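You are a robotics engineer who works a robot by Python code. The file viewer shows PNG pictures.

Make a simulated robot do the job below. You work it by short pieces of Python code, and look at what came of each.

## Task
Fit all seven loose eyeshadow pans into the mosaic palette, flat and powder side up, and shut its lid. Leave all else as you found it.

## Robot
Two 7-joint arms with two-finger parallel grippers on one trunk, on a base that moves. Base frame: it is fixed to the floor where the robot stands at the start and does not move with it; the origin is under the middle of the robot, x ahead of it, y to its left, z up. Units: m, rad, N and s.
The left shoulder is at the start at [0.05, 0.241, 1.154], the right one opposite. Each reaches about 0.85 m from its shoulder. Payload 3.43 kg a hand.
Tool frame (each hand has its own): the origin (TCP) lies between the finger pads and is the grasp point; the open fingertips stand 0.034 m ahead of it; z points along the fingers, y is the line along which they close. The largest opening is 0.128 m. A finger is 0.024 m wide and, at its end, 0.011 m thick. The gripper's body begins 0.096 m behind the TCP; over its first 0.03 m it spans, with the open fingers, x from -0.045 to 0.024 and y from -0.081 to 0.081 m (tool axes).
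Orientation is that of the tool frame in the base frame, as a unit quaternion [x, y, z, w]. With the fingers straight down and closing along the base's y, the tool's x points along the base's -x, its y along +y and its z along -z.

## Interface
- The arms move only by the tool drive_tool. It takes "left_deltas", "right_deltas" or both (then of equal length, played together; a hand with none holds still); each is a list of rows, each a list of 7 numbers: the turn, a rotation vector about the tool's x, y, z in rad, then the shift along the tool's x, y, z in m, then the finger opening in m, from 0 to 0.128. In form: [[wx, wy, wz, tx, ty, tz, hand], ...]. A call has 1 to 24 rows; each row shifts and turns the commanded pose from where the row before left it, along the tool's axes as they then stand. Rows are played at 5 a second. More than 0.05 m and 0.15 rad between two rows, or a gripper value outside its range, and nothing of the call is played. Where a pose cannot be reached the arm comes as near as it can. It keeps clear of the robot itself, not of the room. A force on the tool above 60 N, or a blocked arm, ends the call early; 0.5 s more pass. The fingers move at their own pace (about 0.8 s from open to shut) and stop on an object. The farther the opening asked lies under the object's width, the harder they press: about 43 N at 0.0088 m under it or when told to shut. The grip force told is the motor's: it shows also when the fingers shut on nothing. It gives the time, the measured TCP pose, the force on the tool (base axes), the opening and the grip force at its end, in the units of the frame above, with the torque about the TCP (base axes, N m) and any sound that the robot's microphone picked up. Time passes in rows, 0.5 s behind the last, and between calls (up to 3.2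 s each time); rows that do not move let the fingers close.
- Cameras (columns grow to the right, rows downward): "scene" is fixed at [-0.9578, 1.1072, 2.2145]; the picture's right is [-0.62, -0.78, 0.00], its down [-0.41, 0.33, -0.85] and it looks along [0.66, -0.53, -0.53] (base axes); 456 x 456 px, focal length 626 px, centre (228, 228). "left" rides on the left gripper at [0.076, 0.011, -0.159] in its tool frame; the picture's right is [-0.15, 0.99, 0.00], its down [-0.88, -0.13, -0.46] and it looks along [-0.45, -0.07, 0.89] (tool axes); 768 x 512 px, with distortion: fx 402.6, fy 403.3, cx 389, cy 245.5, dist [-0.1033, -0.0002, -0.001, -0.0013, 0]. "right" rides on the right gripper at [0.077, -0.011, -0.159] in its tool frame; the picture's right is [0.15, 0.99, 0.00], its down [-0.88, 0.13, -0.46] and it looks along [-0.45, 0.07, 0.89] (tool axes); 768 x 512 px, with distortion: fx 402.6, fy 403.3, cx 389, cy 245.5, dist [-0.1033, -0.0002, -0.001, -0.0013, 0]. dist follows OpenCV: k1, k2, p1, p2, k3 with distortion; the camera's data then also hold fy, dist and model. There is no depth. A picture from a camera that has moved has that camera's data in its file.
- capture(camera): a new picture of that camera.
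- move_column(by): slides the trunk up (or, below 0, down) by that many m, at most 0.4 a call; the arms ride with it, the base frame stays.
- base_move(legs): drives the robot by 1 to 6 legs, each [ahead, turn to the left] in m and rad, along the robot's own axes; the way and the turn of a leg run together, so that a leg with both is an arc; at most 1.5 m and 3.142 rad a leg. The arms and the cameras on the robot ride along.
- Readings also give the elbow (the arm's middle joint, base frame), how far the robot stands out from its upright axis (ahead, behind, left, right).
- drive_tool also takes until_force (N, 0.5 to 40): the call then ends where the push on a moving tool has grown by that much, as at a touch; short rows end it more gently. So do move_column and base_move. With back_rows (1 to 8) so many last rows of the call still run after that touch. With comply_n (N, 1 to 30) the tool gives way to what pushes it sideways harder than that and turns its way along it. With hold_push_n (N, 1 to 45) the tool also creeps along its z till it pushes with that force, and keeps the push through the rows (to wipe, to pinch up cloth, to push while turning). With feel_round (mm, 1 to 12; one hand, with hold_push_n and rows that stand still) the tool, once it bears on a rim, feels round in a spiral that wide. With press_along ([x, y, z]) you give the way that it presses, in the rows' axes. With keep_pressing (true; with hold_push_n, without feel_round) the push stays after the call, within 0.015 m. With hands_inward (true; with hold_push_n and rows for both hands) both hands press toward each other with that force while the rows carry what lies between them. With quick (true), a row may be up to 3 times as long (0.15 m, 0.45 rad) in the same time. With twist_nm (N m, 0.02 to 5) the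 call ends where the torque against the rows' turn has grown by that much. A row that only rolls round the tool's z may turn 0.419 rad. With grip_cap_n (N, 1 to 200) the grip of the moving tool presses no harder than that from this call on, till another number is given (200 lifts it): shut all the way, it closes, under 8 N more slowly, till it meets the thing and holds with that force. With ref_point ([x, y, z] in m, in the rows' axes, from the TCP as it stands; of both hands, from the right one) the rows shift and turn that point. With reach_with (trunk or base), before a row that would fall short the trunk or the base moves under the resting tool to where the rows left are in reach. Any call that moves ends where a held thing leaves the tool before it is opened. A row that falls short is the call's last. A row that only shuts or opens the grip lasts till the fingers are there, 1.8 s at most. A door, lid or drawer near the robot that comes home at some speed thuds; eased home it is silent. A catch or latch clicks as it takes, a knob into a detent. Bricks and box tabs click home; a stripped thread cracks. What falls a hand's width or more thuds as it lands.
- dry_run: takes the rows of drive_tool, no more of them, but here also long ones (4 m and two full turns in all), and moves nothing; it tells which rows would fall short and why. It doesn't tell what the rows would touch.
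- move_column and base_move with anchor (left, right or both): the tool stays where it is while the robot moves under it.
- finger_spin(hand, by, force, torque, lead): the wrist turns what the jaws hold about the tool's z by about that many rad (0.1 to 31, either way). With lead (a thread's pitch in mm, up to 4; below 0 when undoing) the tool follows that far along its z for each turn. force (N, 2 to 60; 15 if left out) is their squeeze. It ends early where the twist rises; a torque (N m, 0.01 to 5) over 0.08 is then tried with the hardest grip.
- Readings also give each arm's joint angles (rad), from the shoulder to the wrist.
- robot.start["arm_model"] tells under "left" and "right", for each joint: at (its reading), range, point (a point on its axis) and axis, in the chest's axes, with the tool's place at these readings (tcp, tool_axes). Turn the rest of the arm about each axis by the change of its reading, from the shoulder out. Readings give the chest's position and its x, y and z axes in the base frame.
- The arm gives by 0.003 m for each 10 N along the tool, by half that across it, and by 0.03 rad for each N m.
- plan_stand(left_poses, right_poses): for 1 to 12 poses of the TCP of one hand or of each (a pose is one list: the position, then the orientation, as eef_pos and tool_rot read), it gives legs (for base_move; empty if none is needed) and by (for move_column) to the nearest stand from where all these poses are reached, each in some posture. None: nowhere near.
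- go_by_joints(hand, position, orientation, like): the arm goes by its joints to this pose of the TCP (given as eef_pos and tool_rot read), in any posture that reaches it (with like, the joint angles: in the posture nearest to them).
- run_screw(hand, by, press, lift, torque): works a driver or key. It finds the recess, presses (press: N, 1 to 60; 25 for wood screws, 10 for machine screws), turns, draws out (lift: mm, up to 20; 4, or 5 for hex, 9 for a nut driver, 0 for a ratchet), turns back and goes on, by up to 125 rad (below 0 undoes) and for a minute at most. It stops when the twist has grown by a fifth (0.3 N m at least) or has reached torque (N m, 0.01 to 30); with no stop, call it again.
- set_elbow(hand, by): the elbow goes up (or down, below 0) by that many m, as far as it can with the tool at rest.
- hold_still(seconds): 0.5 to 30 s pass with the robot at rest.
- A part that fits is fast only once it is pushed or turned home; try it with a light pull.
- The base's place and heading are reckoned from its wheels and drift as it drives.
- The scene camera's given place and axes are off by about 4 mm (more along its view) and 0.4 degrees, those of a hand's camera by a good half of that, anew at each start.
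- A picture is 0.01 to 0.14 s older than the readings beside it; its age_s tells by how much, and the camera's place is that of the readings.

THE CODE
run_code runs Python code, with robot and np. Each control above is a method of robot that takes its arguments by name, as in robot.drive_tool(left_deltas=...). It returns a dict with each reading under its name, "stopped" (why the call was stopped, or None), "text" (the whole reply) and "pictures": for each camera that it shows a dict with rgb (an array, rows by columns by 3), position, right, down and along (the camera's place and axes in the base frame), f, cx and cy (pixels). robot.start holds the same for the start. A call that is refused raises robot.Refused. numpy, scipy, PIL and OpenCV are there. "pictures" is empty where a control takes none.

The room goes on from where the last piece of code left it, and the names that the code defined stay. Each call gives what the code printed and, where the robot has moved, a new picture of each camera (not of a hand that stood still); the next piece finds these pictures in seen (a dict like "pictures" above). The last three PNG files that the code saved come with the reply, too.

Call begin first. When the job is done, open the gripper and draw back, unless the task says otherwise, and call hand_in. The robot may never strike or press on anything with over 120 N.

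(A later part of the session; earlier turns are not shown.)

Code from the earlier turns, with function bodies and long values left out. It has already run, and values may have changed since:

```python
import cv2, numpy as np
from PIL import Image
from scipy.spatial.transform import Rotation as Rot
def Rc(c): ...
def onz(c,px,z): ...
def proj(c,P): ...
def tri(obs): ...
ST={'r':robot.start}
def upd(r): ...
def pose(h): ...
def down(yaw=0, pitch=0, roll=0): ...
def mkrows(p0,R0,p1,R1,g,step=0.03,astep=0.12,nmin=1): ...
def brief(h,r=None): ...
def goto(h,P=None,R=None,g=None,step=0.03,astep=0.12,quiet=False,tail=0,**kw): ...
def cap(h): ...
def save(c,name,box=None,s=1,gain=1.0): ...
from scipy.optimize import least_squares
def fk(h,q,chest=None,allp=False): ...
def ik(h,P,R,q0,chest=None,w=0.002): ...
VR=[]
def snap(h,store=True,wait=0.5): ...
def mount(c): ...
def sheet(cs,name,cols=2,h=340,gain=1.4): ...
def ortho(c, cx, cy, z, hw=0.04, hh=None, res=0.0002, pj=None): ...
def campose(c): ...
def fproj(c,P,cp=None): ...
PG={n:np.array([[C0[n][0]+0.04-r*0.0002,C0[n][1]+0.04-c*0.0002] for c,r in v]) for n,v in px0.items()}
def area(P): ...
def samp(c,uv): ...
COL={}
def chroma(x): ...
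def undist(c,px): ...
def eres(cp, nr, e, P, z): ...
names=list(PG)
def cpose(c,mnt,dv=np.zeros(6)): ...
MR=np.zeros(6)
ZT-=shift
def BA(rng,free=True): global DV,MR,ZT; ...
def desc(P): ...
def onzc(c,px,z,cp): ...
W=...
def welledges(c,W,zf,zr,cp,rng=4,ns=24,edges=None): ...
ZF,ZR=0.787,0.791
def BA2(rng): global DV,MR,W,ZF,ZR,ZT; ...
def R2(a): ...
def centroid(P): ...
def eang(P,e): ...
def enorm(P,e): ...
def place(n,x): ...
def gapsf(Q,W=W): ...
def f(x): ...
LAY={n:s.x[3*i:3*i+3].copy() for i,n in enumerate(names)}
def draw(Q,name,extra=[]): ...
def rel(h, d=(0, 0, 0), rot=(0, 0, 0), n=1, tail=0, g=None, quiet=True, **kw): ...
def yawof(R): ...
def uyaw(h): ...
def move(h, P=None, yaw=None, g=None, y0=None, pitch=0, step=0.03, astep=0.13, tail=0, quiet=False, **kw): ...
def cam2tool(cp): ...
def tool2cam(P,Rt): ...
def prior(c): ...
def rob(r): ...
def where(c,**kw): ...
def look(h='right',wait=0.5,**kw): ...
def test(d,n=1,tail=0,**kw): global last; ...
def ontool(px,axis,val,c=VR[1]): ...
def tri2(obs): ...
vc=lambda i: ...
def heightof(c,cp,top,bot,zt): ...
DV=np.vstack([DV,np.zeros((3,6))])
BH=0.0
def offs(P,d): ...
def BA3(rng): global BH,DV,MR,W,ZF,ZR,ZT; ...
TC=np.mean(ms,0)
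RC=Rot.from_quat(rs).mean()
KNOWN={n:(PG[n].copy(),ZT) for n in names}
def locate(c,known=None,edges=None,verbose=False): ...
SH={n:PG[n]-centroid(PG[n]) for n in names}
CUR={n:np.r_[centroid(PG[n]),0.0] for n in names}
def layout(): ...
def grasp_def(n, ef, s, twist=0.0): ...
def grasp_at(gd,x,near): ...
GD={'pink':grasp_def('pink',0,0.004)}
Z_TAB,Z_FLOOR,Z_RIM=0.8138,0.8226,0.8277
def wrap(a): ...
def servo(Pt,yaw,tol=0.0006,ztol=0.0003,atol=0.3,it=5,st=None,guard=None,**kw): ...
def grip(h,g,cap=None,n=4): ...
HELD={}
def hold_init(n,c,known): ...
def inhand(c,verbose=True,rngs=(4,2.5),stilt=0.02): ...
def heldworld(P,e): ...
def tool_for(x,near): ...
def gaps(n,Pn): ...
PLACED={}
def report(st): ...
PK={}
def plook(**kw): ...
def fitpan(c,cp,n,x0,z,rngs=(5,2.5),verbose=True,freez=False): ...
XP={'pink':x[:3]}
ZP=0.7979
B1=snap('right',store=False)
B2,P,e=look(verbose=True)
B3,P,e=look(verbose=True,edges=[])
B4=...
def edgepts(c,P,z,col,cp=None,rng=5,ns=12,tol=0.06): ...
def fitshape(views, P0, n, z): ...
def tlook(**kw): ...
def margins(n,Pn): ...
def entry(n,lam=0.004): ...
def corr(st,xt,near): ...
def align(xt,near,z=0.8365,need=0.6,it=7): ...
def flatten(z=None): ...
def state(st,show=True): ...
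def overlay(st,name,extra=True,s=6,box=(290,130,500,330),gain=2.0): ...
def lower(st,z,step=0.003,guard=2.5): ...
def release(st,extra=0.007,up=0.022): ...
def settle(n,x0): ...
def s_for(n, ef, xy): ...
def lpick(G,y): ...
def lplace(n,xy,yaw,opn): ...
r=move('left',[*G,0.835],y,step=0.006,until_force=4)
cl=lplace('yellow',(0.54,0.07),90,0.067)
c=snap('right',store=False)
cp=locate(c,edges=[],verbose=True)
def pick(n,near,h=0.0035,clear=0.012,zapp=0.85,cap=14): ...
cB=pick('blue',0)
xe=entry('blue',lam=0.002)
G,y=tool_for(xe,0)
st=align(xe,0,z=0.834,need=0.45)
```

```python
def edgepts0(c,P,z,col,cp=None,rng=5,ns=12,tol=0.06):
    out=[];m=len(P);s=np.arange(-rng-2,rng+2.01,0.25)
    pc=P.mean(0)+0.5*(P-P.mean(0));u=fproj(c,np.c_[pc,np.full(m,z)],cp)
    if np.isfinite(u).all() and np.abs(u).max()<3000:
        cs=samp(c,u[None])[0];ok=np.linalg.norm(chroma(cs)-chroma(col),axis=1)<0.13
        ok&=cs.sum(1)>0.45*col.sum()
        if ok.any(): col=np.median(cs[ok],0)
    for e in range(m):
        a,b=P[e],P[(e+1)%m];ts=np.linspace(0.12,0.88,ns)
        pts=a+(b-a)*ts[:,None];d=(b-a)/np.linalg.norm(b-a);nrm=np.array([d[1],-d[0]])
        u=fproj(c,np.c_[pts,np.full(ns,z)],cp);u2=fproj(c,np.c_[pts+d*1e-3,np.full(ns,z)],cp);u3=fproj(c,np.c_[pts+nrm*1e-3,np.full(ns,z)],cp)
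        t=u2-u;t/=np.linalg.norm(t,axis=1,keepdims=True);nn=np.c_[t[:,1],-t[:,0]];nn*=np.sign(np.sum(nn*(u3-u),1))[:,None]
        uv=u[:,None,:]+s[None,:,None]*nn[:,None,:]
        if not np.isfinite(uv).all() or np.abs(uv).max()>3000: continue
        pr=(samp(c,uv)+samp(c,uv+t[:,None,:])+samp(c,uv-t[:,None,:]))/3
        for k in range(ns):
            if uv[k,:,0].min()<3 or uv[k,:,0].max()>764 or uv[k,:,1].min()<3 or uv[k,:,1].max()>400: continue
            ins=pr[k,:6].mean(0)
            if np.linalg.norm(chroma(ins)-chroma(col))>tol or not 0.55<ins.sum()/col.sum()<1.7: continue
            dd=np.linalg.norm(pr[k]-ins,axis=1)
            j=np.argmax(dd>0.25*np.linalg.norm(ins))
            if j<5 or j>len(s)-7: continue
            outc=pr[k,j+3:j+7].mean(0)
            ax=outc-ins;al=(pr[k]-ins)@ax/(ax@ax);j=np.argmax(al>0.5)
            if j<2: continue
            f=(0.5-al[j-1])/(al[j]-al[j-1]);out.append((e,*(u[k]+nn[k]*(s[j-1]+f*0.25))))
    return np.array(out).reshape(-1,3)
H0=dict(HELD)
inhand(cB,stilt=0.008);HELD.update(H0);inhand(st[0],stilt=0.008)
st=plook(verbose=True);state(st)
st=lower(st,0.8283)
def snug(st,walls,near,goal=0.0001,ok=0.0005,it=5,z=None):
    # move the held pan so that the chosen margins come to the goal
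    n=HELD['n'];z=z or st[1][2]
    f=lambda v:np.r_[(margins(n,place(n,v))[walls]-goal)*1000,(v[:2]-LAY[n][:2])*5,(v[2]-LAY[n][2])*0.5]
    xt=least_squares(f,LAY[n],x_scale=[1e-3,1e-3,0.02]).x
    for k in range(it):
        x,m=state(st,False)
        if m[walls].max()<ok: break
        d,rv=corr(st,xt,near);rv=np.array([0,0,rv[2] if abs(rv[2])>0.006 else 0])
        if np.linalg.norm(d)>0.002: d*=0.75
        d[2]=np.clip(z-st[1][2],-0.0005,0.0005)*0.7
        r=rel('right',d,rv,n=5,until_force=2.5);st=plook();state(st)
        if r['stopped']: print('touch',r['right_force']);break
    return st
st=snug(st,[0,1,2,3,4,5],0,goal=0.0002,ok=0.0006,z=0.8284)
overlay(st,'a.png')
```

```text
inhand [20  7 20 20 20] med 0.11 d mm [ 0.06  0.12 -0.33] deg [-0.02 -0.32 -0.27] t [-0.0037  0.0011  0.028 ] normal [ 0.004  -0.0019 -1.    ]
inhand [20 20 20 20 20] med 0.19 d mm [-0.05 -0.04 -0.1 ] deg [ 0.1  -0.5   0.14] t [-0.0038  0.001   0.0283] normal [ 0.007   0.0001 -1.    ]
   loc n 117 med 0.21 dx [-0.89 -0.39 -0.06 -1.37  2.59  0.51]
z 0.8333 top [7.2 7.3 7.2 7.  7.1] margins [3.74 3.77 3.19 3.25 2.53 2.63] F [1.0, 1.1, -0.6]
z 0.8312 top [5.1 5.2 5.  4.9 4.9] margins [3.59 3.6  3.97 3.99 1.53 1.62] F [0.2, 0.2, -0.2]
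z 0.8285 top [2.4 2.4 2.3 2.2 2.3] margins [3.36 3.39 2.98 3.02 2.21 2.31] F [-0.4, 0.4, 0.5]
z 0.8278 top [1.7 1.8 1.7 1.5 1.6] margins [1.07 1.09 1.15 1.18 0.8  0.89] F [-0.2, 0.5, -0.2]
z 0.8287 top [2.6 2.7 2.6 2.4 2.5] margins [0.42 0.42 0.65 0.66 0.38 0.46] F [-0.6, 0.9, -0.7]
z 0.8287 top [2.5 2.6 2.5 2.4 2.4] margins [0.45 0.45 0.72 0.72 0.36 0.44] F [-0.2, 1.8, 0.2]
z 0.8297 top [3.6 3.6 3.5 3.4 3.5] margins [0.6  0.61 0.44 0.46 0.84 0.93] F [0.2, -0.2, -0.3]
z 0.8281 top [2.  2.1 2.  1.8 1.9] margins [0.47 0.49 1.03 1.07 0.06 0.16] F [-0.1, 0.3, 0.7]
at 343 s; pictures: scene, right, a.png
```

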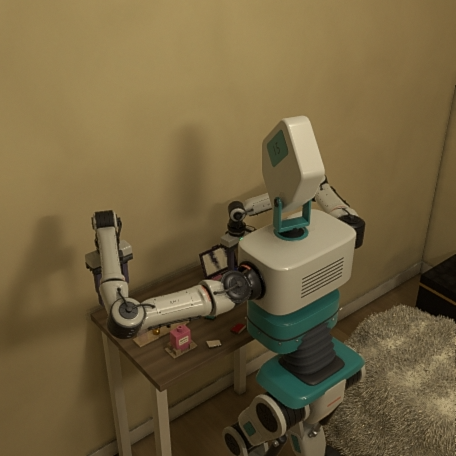

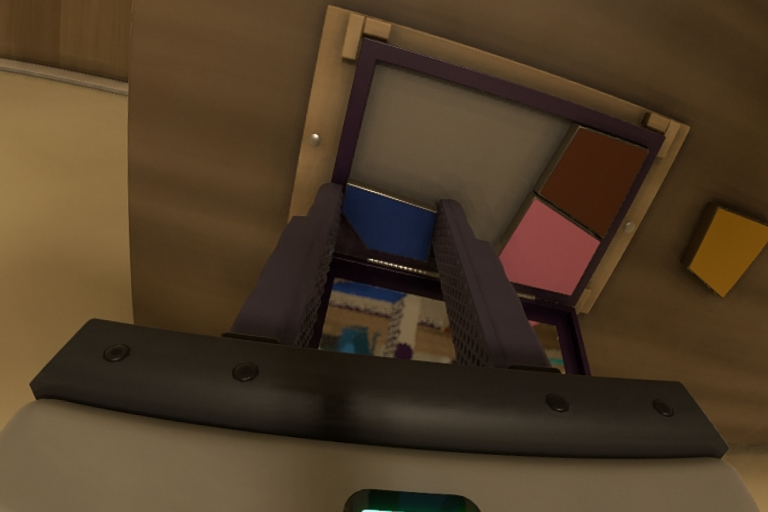

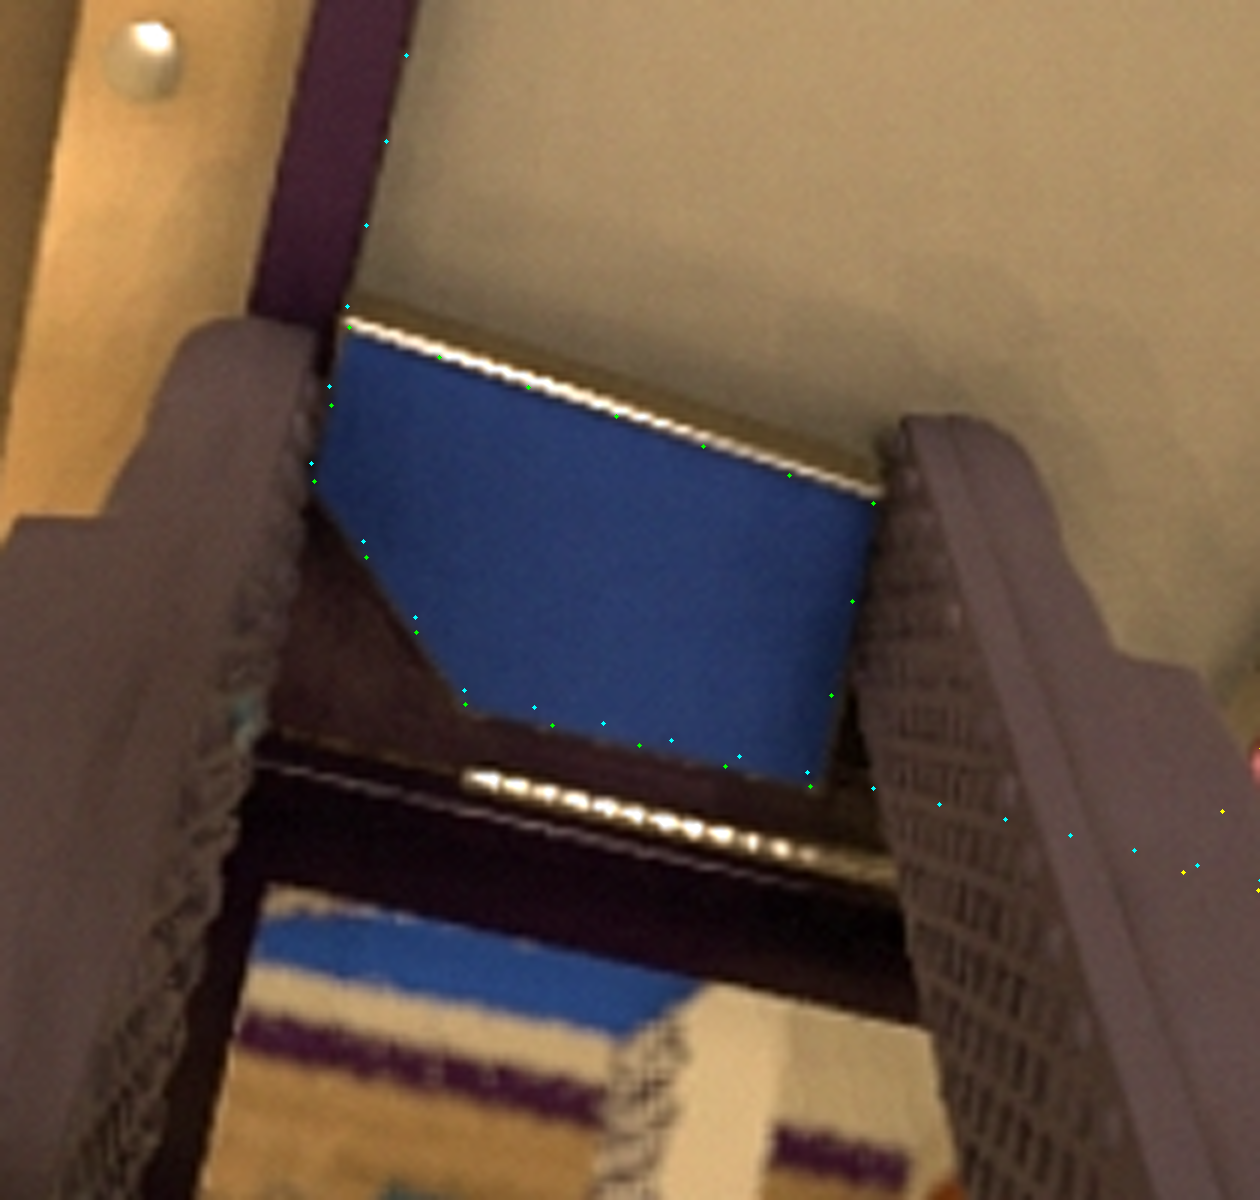

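```python
st=release(st)
PO=np.zeros(3);WC=np.array([0.541,-0.1025,0])
prior_w=prior
PALF=[False]
def prior_p(c,po=None):
    po=PO if po is None else po
    t,R=prior_w(c);Rz=Rot.from_euler('z',-po[2]).as_matrix()
    return Rz@(t-WC-[po[0],po[1],0])+WC,Rz@R
def prior(c): return prior_p(c) if PALF[0] else prior_w(c)
def plook(**kw):
    PALF[0]=True
    try: return look(known=PK,**kw)
    finally: PALF[0]=False
def plocate(c,**kw):
    PALF[0]=True
    try: return locate(c,known=PK,**kw)
    finally: PALF[0]=False
def survey(views,freez=True):
    global PO,ZP
    ns=list(XP);dv=np.zeros((len(views),6));X=np.array([XP[n] for n in ns]);po=PO.copy();zs=np.full(len(ns),ZP);W2=offs(W,BH)
    def cps_(po,dv):
        out=[]
        for c,d in zip(views,dv):
            t,R=prior_p(c,po);out.append((t+d[:3],Rot.from_rotvec(d[3:]).as_matrix()@R))
        return out
    for rng in (4,2.5,2.5):
        cps=cps_(po,dv);obs=[];wo=[]
        for i,c in enumerate(views):
            for k,n in enumerate(ns):
                E=edgepts(c,place(n,X[k]),zs[k],COL[n],cps[i],rng,ns=14,tol=0.07)
                if len(E)>=10: obs.append((i,k,E[:,0].astype(int),undist(c,E[:,1:])))
            E=welledges(c,W,ZF,ZR,cps[i],rng)
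            if len(E)>=5: wo.append((i,E[:,0].astype(int),E[:,1]>0,undist(c,E[:,2:])))
        m=len(ns)
        def unp(x): return x[:3],x[3:3+3*m].reshape(m,3),x[3+3*m:3+4*m],x[3+4*m:].reshape(-1,6)
        X0=X.copy()
        def g(x):
            po,X,zs,dv=unp(x);cps=cps_(po,dv)
            r=[eres(cps[i],nr,e,place(ns[k],X[k]),zs[k]) for i,k,e,nr in obs]
            r+=[np.where(ins,eres(cps[i],nr,e,W,ZF),eres(cps[i],nr,e,W2,ZR)) for i,e,ins,nr in wo]
            return np.concatenate(r)
        def f(x):
            po,X,zs,dv=unp(x)
            return np.r_[rob(g(x)/0.4),(dv[:,:3]/0.0004).ravel(),(dv[:,3:]/0.0015).ravel(),(zs-ZP)/(0.001 if freez else 1e-5),((X-X0)/[0.003,0.003,0.1]).ravel()]
        x=least_squares(f,np.r_[po,X.ravel(),zs,dv.ravel()],x_scale=1e-3,max_nfev=15).x;po,X,zs,dv=unp(x)
    print('survey med %.2f'%np.median(np.abs(g(x))),'well pts',[len(o[1]) for o in wo],'PO mm/mrad',np.round(po*1000,2));PO=po.copy()
    for k,n in enumerate(ns): XP[n]=X[k].copy();PLACED[n]=place(n,X[k]);PK[n]=(PLACED[n],ZP)
    for k,n in enumerate(ns): print(n,'z %.4f'%zs[k],'margins',np.round(margins(n,PLACED[n])*1000,2))
    return cps_(po,dv)
def tour(poses):
    vs=[]
    for yaw,P in poses: move('right',P,yaw,g=0.128,quiet=True);vs.append(snap('right',store=False))
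    return vs
move('right',[0.55,-0.13,0.87],0,quiet=True)
SV=tour([(0,[0.565,-0.10,0.87]),(0,[0.54,-0.10,0.93]),(-90,[0.53,-0.14,0.95]),(-180,[0.50,-0.10,0.93])])
cps=survey(SV);sheet(SV,'a.png')
```

```text
right pos [ 0.567  -0.1487  0.8276] ypr [6.77 0.1  0.24] F [0.2, -0.8, 0.7] T [-0.02, 0.01, -0.02] w 0.0547 gf 0.2 stop None t 345.4
   loc n 116 med 0.20 dx [-0.27  0.07 -0.39 -0.49  0.99  0.11]
blue [20 20 20 20 20] med 0.09 x [ 0.5682 -0.1462] -12.41 z 0.7997
blue [20 20 20 20 20] med 0.27 x [ 0.569 -0.146] -11.96 z 0.7979
blue margins [0.54 0.86 0.7  1.14 0.54 0.81]
survey med 0.11 well pts [30, 42, 43, 40] PO mm/mrad [ 0.47 -0.24 -0.93]
pink z 0.7982 margins [ 0.4   0.49 -0.    0.1   1.83  1.97]
brown z 0.7971 margins [ 1.03  0.73 -0.68 -0.36  1.96  1.83]
blue z 0.7981 margins [0.46 0.69 0.45 0.76 0.66 0.88]
at 358 s; pictures: scene, right, a.png
```

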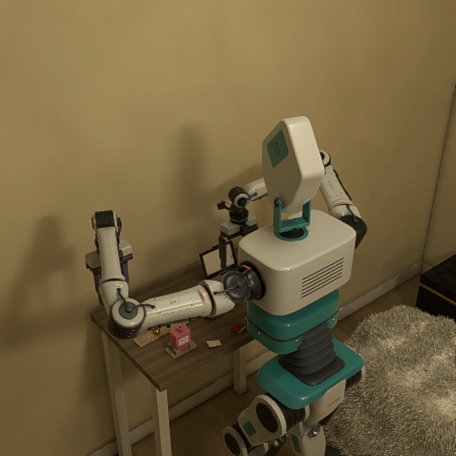

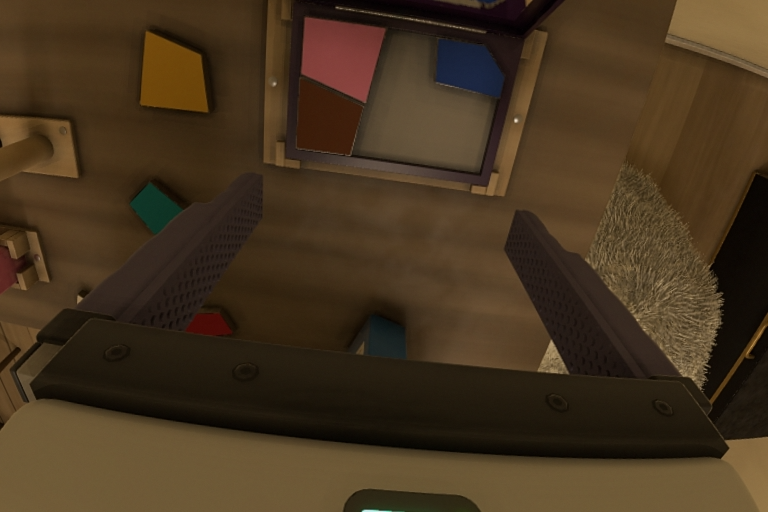

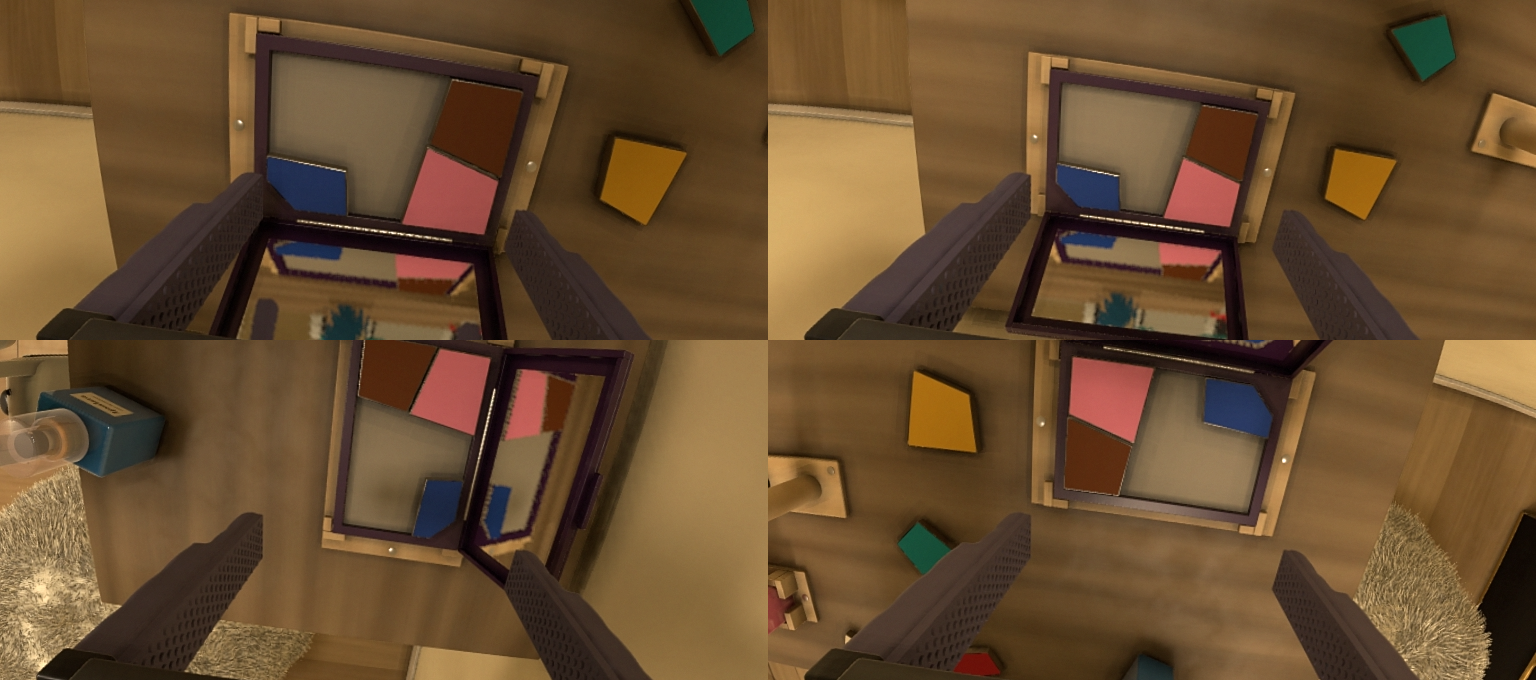

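```python
def topview(c,cp,z,res=0.00012,gain=2.0):
    im=ortho(c,0.541,-0.1025,z,0.083,0.057,res,pj=lambda c,P:fproj(c,P,cp))
    im=np.ascontiguousarray(np.clip(im.astype(float)*gain,0,255).astype(np.uint8))
    T=lambda P:np.c_[(-0.1025+0.083-P[:,1])/res,(0.541+0.057-P[:,0])/res]
    m=len(W);pts=np.vstack([W[i]+(W[(i+1)%m]-W[i])*np.linspace(0,1,12)[:,None] for i in range(m)])
    for u in T(pts): cv2.circle(im,(int(round(u[0])),int(round(u[1]))),2,(0,255,255),-1)
    return im
Image.fromarray(topview(SV[0],cps[0],ZR)).save('a.png')
Image.fromarray(topview(SV[3],cps[3],ZR)).save('b.png')
```

```text
at 358 s; pictures: a.png, b.png
```

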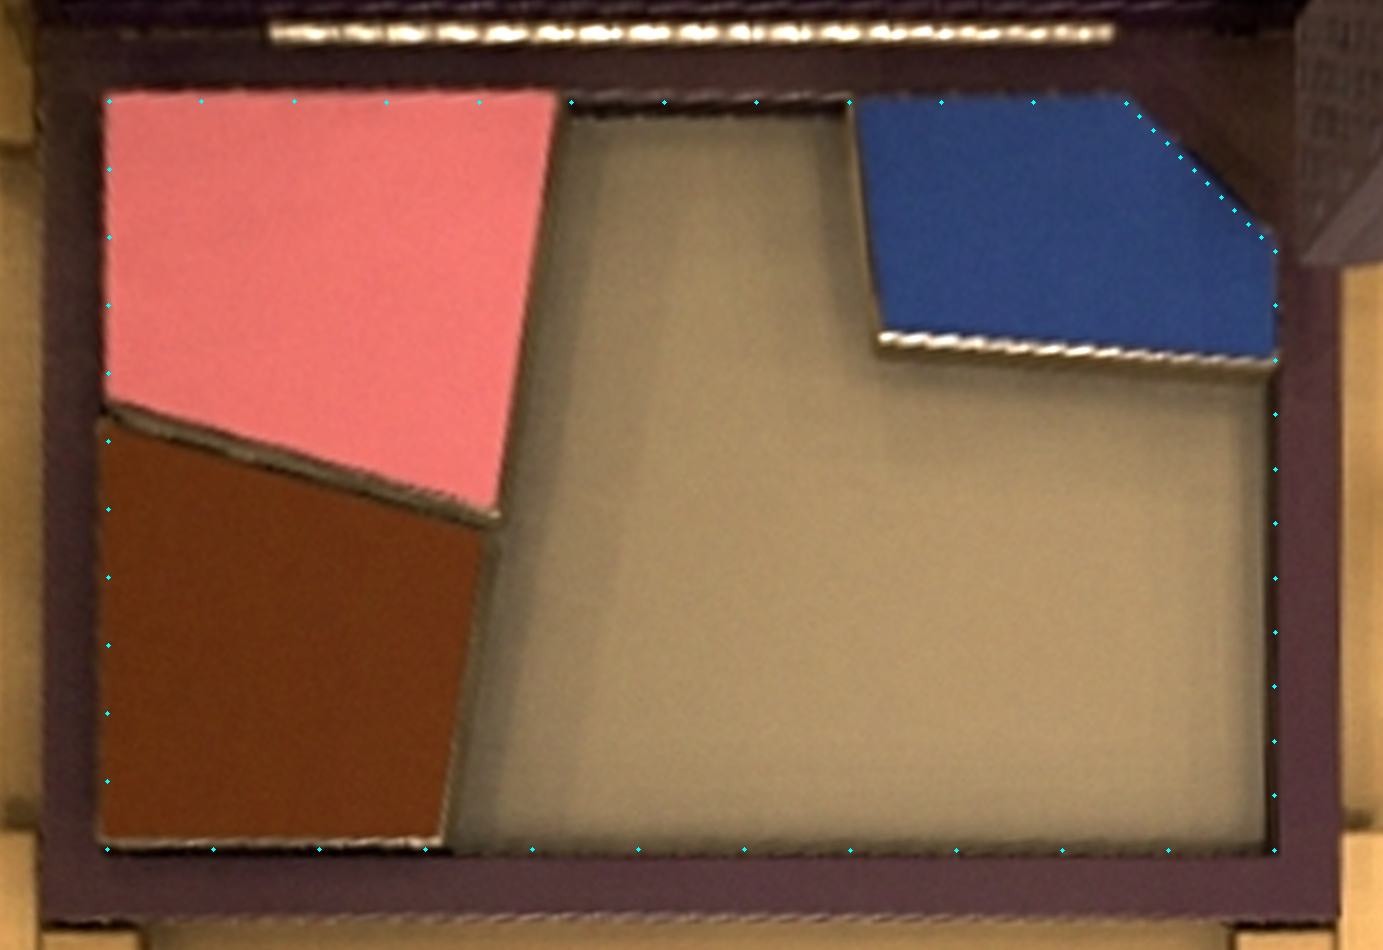

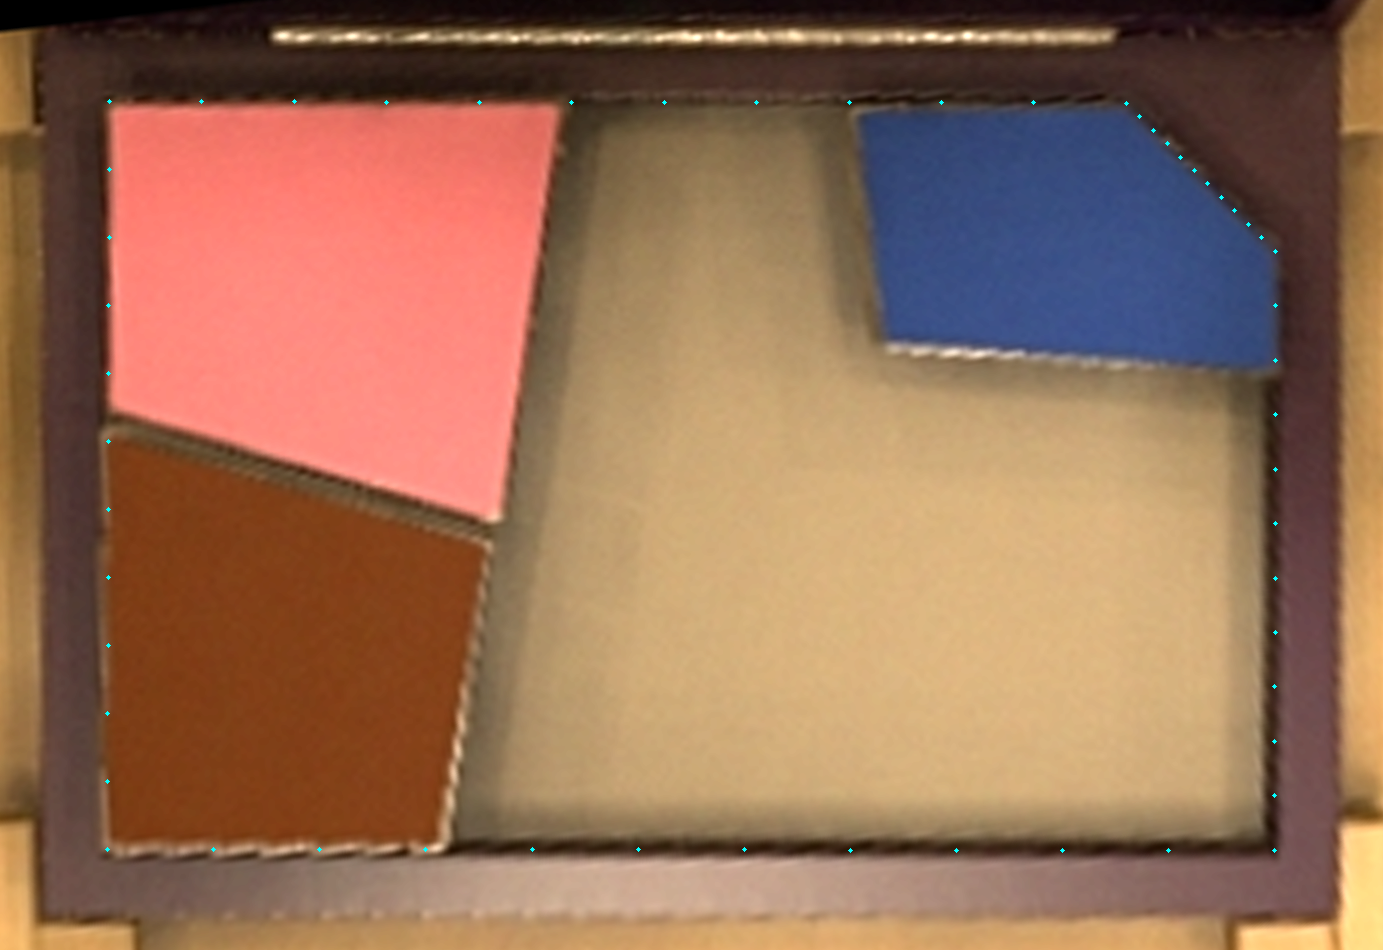

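```python
GW=0.0003
GD['red']=grasp_def('red',3,s_for('red',3,(0.5405,-0.15)))
print(GD['red'],grasp_at(GD['red'],LAY['red'],0),grasp_at(GD['red'],CUR['red'],-160))
move('right',[0.42,0.03,0.95],-155,quiet=True)
cR=pick('red',-160)
print(ST['r']['right_joint angles'])
```

```text
(array([-0.0011, -0.0004]), np.float64(0.4813039826411724), np.float64(0.04591654693810289)) (array([ 0.5405, -0.15  ]), np.float64(6.131573562819625)) (array([0.312 , 0.0508]), np.float64(-152.423313131823))
red [20 20 20 20] med 0.16 x [0.313  0.0511] -0.14 z 0.7893
servo 1 err mm [-0.03 -0.93 -0.56] ypr err [-0.05 -0.02  0.23] F [-0.8, 1.0, 0.1]
servo 1 err mm [-0.45 -0.89  0.24] ypr err [-0.07 -0.02  0.11] F [0.6, -0.1, 0.3]
right pos [0.3128 0.0503 0.8172] ypr [-152.59    0.08    0.14] F [-0.2, 0.1, -1.0] T [0.0, 0.02, 0.01] w 0.046 gf 11.9 stop None t 370.4
inhand [20 15 20 13] med 0.25 d mm [0.3  0.12 0.16] deg [ 0.22 -0.26  0.51] t [ 0.0023 -0.0003  0.0284] normal [ 0.0042  0.0057 -1.    ]
width 0.046 expected 0.04591654693810289
[1.862, -0.124, -2.009, 2.018, -1.494, 1.028, 1.576]
at 372 s; pictures: scene, right, b.png
```

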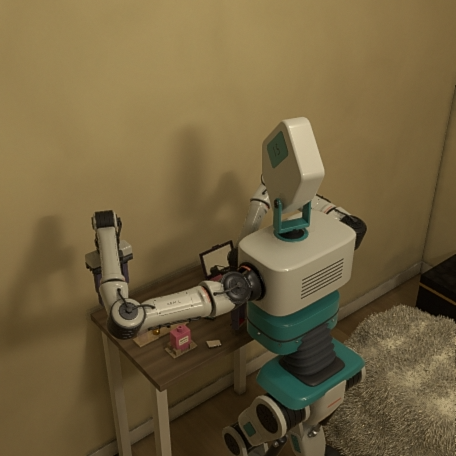

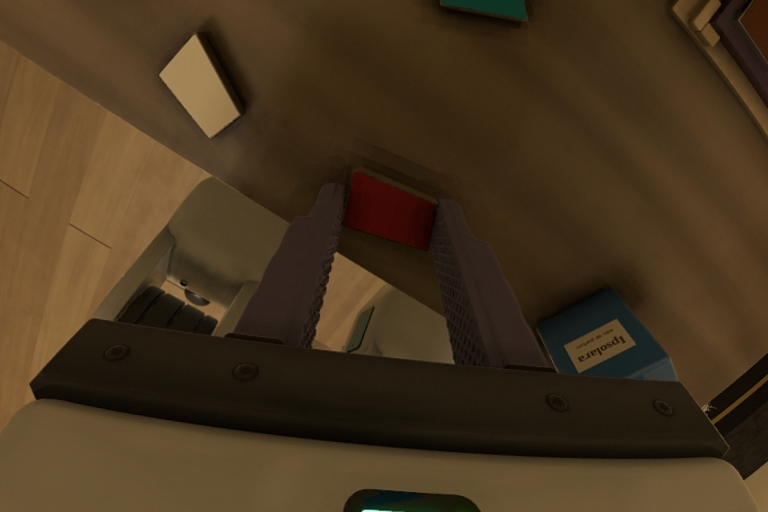

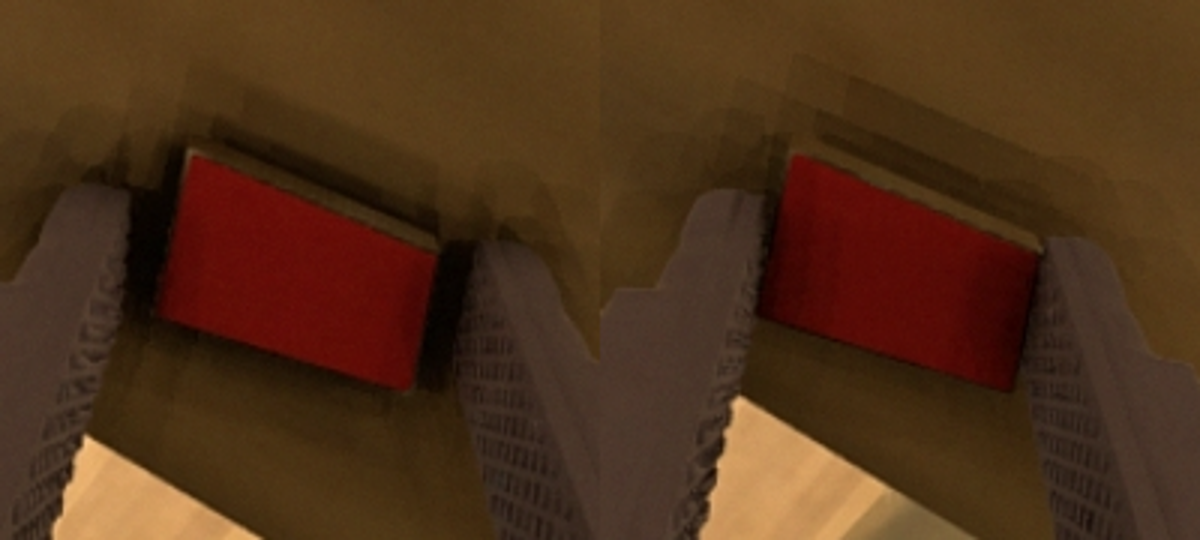

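```python
xe=entry('red',lam=0.003);G,y=tool_for(xe,0);print(G,y)
move('right',[0.34,0.04,0.90],-152,quiet=True,step=0.02)
move('right',[0.46,-0.03,0.92],-150,quiet=True,step=0.02)
move('right',[0.51,-0.12,0.92],y,quiet=True,step=0.02)
move('right',[*G,0.85],y,quiet=True,step=0.015,tail=1)
st=plook(verbose=True);inhand(st[0],stilt=0.005)
xe=entry('red',lam=0.003)
st=align(xe,0,z=0.8365,need=0.5);overlay(st,'a.png')
```

```text
entry offset [-1.19  2.17  0.  ] margins [2.78 3.02 3.43 2.99]
[ 0.5404 -0.1471] 6.5707265640096635
   loc n 138 med 0.17 dx [-0.07  0.04 -0.12  0.06  0.95 -0.14]
inhand [20 20 20 20] med 0.58 d mm [-0.08 -0.23  0.41] deg [ 0.16 -0.11  0.85] t [ 0.0022 -0.0006  0.0288] normal [ 0.006   0.0087 -0.9999]
entry offset [-1.19  2.17  0.  ] margins [2.78 3.02 3.43 2.99]
z 0.8382 top [11.2 11.5 11.7 11.3] margins [2.7  2.9  4.99 4.49] F [-0.2, 0.3, -0.9]
z 0.8360 top [9.  9.4 9.6 9.1] margins [3.63 3.83 4.16 3.66] F [0.6, -0.5, -0.3]
at 387 s; pictures: scene, right, a.png
```

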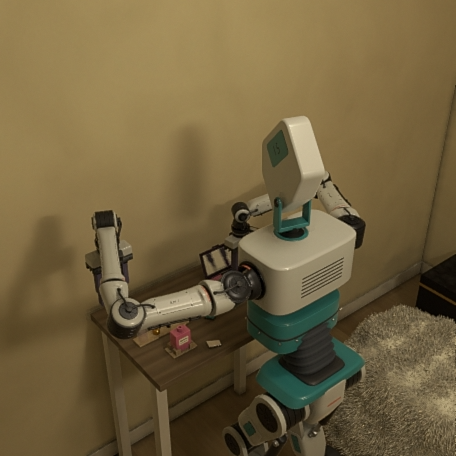

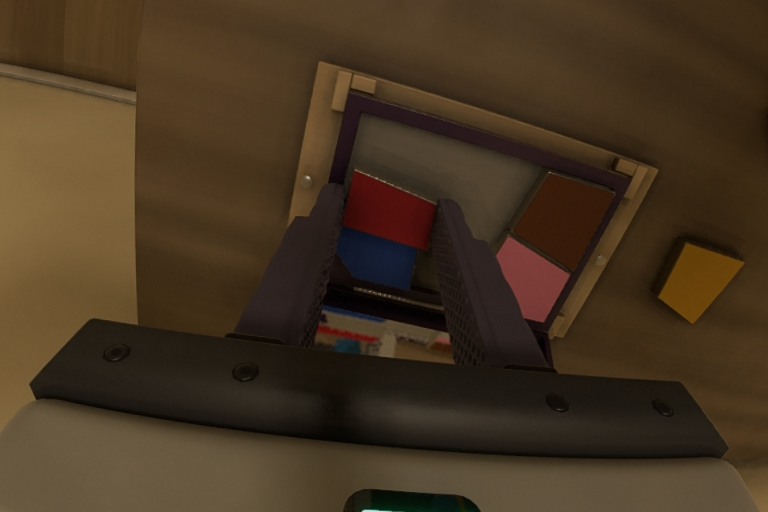

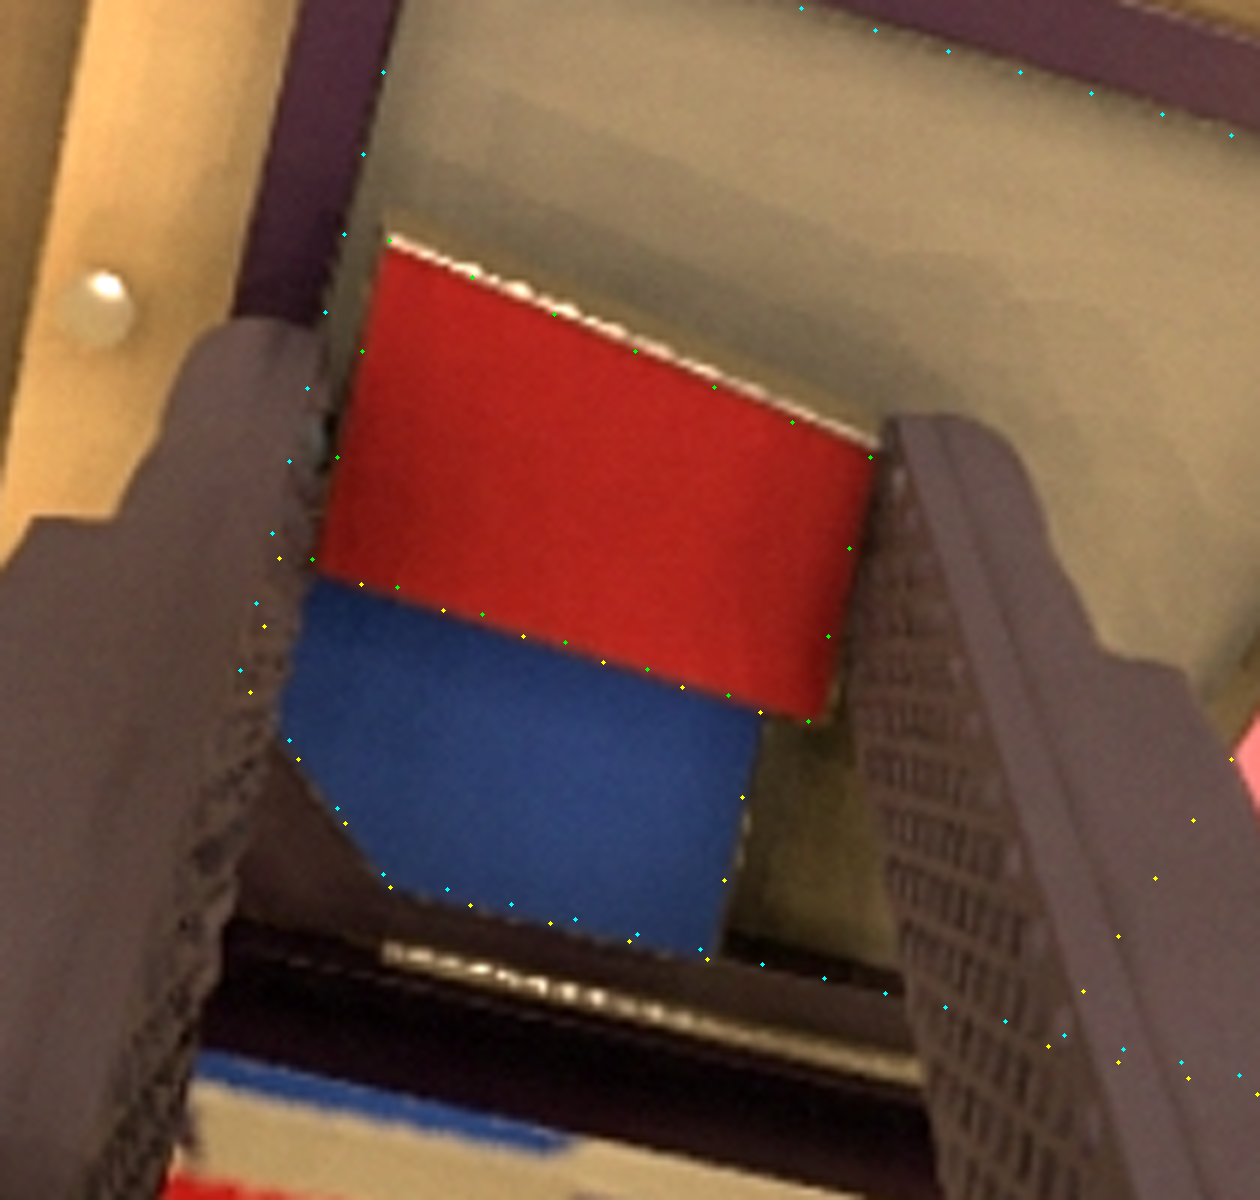

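```python
edgepts_old=edgepts0
def edgepts0(c,P,z,col,cp=None,rng=5,ns=12,tol=0.06):
    out=[];m=len(P);s=np.arange(-rng-2,rng+2.01,0.25)
    pc=P.mean(0)+0.5*(P-P.mean(0));u=fproj(c,np.c_[pc,np.full(m,z)],cp)
    if np.isfinite(u).all() and np.abs(u).max()<3000:
        cs=samp(c,u[None])[0];ok=np.linalg.norm(chroma(cs)-chroma(col),axis=1)<0.13
        ok&=cs.sum(1)>0.45*col.sum()
        if ok.any(): col=np.median(cs[ok],0)
    for e in range(m):
        a,b=P[e],P[(e+1)%m];ts=np.linspace(0.12,0.88,ns)
        pts=a+(b-a)*ts[:,None];d=(b-a)/np.linalg.norm(b-a);nrm=np.array([d[1],-d[0]])
        u=fproj(c,np.c_[pts,np.full(ns,z)],cp);u2=fproj(c,np.c_[pts+d*1e-3,np.full(ns,z)],cp);u3=fproj(c,np.c_[pts+nrm*1e-3,np.full(ns,z)],cp)
        t=u2-u;t/=np.linalg.norm(t,axis=1,keepdims=True);nn=np.c_[t[:,1],-t[:,0]];nn*=np.sign(np.sum(nn*(u3-u),1))[:,None]
        uv=u[:,None,:]+s[None,:,None]*nn[:,None,:]
        if not np.isfinite(uv).all() or np.abs(uv).max()>3000: continue
        pr=sum(samp(c,uv+k*t[:,None,:]) for k in (-2,-1,0,1,2))/5
        for k in range(ns):
            if uv[k,:,0].min()<3 or uv[k,:,0].max()>764 or uv[k,:,1].min()<3 or uv[k,:,1].max()>400: continue
            ins=pr[k,:6].mean(0)
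            if np.linalg.norm(chroma(ins)-chroma(col))>tol or not 0.5<ins.sum()/col.sum()<1.7: continue
            # colourfulness of the powder, relative to the warm grey of everything else
            gry=np.array([0.72,0.57,0.39]);ax=ins-gry*(ins@gry)/(gry@gry)
            if np.linalg.norm(ax)<0.25*np.linalg.norm(ins): ax=ins
            f=pr[k]@ax/(ins@ax);g=f[:-4]-f[4:];gm=g.max()
            if gm<0.15: continue
            j=np.argmax(g>0.6*gm)
            while j+1<len(g) and g[j+1]>=g[j]: j+=1
            if j<3 or j>len(g)-4: continue
            lo,hi=max(0,j-5),min(len(g),j+6);w=np.clip(g[lo:hi]-0.5*g[j],0,None);jj=(np.arange(lo,hi)*w).sum()/w.sum()+2
            out.append((e,*(u[k]+nn[k]*(s[0]+jj*0.25))))
    return np.array(out).reshape(-1,3)
edgepts_br=edgepts
def edgepts(c,P,z,col,cp=None,rng=5,ns=12,tol=0.06): return edgepts0(c,P,z,col,cp,rng,ns,tol)
# compare outlines on the first survey pictures
NEW={}
for n in names:
    vs=[(c,cpose(c,MR,DV[i])) for i,c in enumerate(VR) if len(edgepts(c,PG[n],ZT,COL[n],cpose(c,MR,DV[i]),3))>=11*len(PG[n])]
    if n=='brown': vs=[(c,prior_w(c)) for c in (B1,B2,B3,B4)]
    Pn=fitshape(vs,PG[n],n,ZT);NEW[n]=Pn
    print('   edge shift mm',np.round([((Pn[e]+Pn[(e+1)%len(Pn)]-PG[n][e]-PG[n][(e+1)%len(Pn)])/2)@enorm(Pn,e)*1000 for e in range(len(Pn))],2))
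flatten(0.0284);H0=dict(HELD)
for cc in (cR,st[0]): HELD.update(H0);inhand(cc,stilt=0.005)
```

```text
shape teal 864 med 0.06 L [29.7 32.3 42.  45.3] ang [96.3 99.1 99.1 65.4] A 1340
   edge shift mm [0.19 0.16 0.18 0.19]
shape red 480 med 0.10 L [43.7 29.5 46.3 26.1] ang [106.2  80.4  94.6  78.8] A 1228
   edge shift mm [0.47 0.14 0.39 0.3 ]
shape cream 288 med 0.12 L [29.8 39.8 22.5 44. ] ang [73.6 97.3 89.7 99.5] A 1075
   edge shift mm [0.06 0.1  0.11 0.21]
shape yellow 955 med 0.13 L [51.6 51.1 38.6 40.9] ang [ 81.   81.   83.8 114.2] A 2024
   edge shift mm [-0.9  -0.76 -0.88 -0.9 ]
shape pink 768 med 0.06 L [35.9 47.8 49.9 53.2] ang [ 90.1 106.2  82.3  81.4] A 2136
   edge shift mm [0.07 0.06 0.07 0.12]
shape blue 1177 med 0.10 L [31.9 28.1 46.6 14.9 24.6] ang [135.   83.9 101.5  83.9 135.6] A 1284
   edge shift mm [0.43 0.27 0.68 0.36 0.27]
shape brown 384 med 0.22 L [48.8 39.4 35.8 46.7] ang [73.7 89.6 99.2 97.5] A 1788
   edge shift mm [-0.46  0.15 -0.1  -0.53]
inhand [20 18 20 13] med 0.43 d mm [ 0.41  0.2  -0.73] deg [ 0.   -0.22 -1.17] t [ 0.0026 -0.0004  0.0277] normal [ 0.0039 -0.     -1.    ]
inhand [20 20 20 20] med 0.27 d mm [ 0.6   0.21 -0.95] deg [-0.03 -0.23 -1.55] t [ 0.0028 -0.0003  0.0275] normal [ 0.004  -0.0005 -1.    ]
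at 387 s; pictures: none, as the robot has not moved
```

```python
edgepts0=edgepts_old;edgepts=edgepts_br
def inhand(c,verbose=True,rngs=(4,2.5),stilt=0.002,sz=0.0001):
    n=HELD['n'];t0,R0=HELD['t'],HELD['R'];x=np.zeros(6)
    wt=np.array([0.2 if abs(R0.apply([*enorm(SH[n],e),0])[1])>0.85 else 1.0 for e in range(len(SH[n]))])
    def mk(x):
        t=t0+x[:3];R=Rot.from_rotvec(x[3:])*R0
        return R.inv().apply(TC-t),(R.inv()*RC).as_matrix()
    for rng in rngs:
        E=edgepts(c,SH[n],0.0,COL[n],mk(x),rng,ns=20,tol=0.08);e=E[:,0].astype(int);nr=undist(c,E[:,1:])
        g=lambda x:eres(mk(x),nr,e,SH[n],0.0)
        x=least_squares(lambda x:np.r_[g(x)/0.6*wt[e],x[:2]/0.003,x[2]/sz,x[3:5]/stilt,x[5]/0.1],x,x_scale=1e-3).x
    HELD['t']=t0+x[:3];HELD['R']=Rot.from_rotvec(x[3:])*R0
    if verbose: print('inhand',np.bincount(e),'edge res',np.round([np.mean(g(x)[e==k]) for k in np.unique(e)],2),'d mm',np.round(x[:3]*1000,2),'deg',np.round(np.degrees(x[3:]),2),'t',HELD['t'])
flatten(0.0282);H0=dict(HELD)
for cc in (cR,st[0]): HELD.update(H0);inhand(cc)
state(st);overlay(st,'a.png')
```

```text
inhand [20 20 20  7] edge res [ 0.21 -0.22  0.23 -1.95] d mm [-0.55  0.75 -0.03] deg [ 0.01 -0.05  0.21] t [0.0022 0.0004 0.0282]
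inhand [20 20 20 20] edge res [ 0.5   0.13  0.56 -1.04] d mm [-0.37  0.18 -0.07] deg [ 0.03 -0.12  0.49] t [ 0.0024 -0.0002  0.0281]
z 0.8360 top [ 9.9 10.1 10.   9.9] margins [3.68 4.41 4.07 4.41] F [0.6, -0.5, -0.3]
at 387 s; pictures: a.png
```

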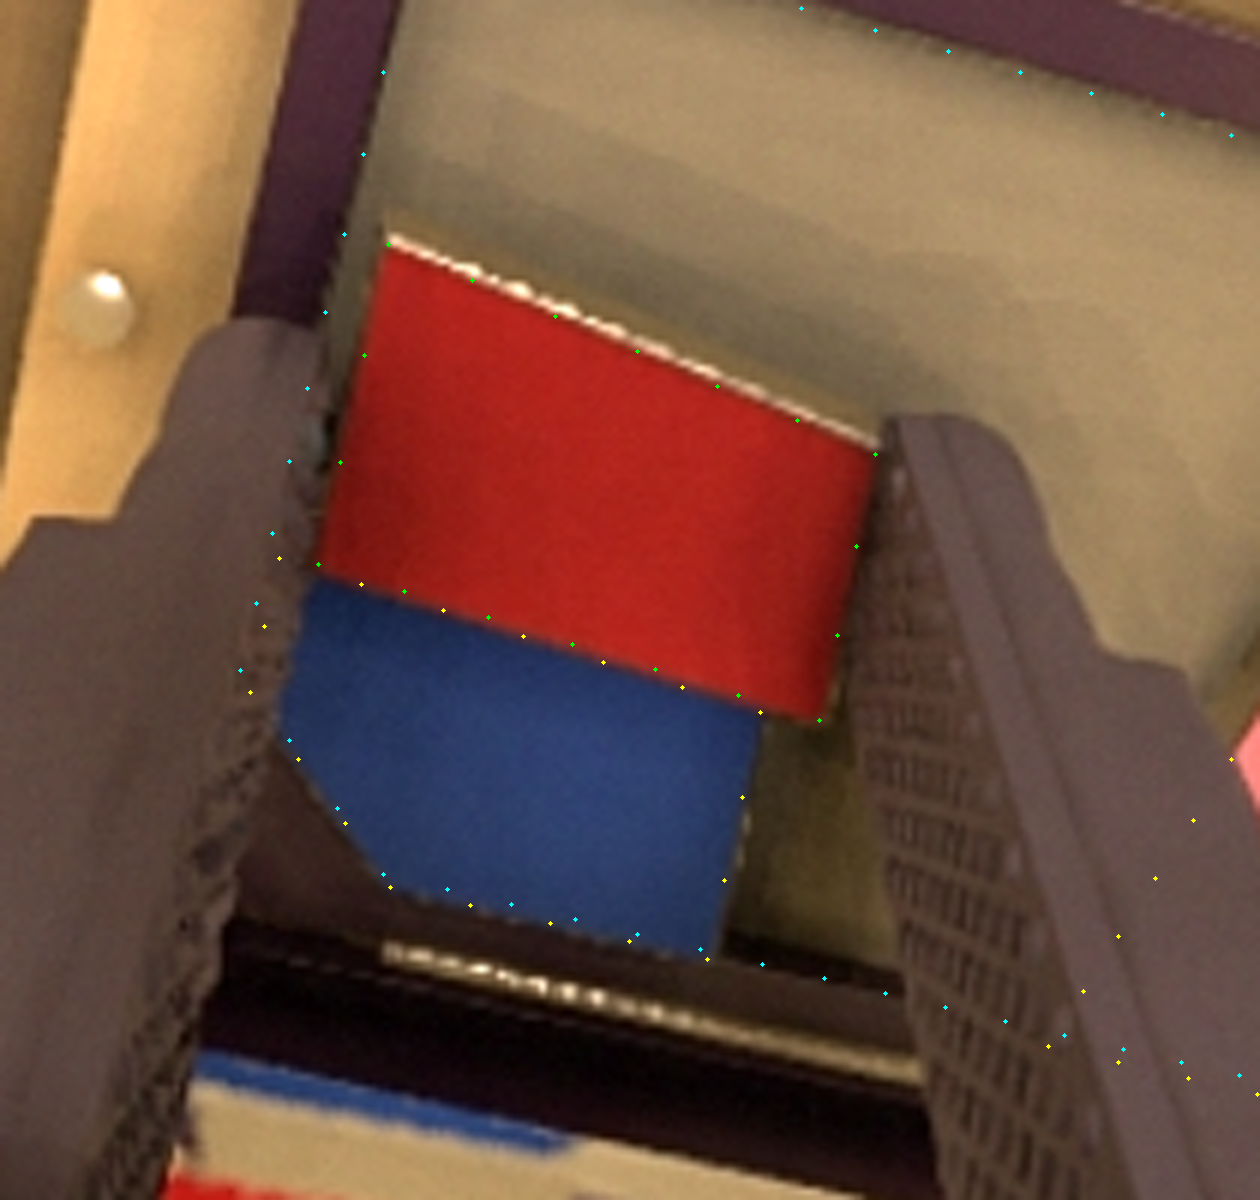

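```python
st=lower(st,0.8284)
st=snug(st,[0,1,2,3],0,goal=0.0001,ok=0.0006,z=0.8284,it=4)
overlay(st,'a.png')
```

```text
z 0.8333 top [7.2 7.4 7.4 7.2] margins [2.34 3.08 3.95 4.32] F [-0.4, -0.1, -0.5]
z 0.8316 top [5.6 5.6 5.6 5.6] margins [2.6  3.35 3.67 4.04] F [0.3, 0.1, 0.7]
STOP [-0.9, 0.1, 1.0]
z 0.8318 top [5.7 5.9 5.8 5.7] margins [0.57 1.05 1.1  1.04] F [-0.6, -0.1, 0.7]
z 0.8313 top [5.3 5.4 5.4 5.3] margins [1.82 2.28 0.96 0.87] F [-1.5, 0.1, -0.8]
touch [-1.0, -0.2, 0.3]
at 395 s; pictures: scene, right, a.png
```

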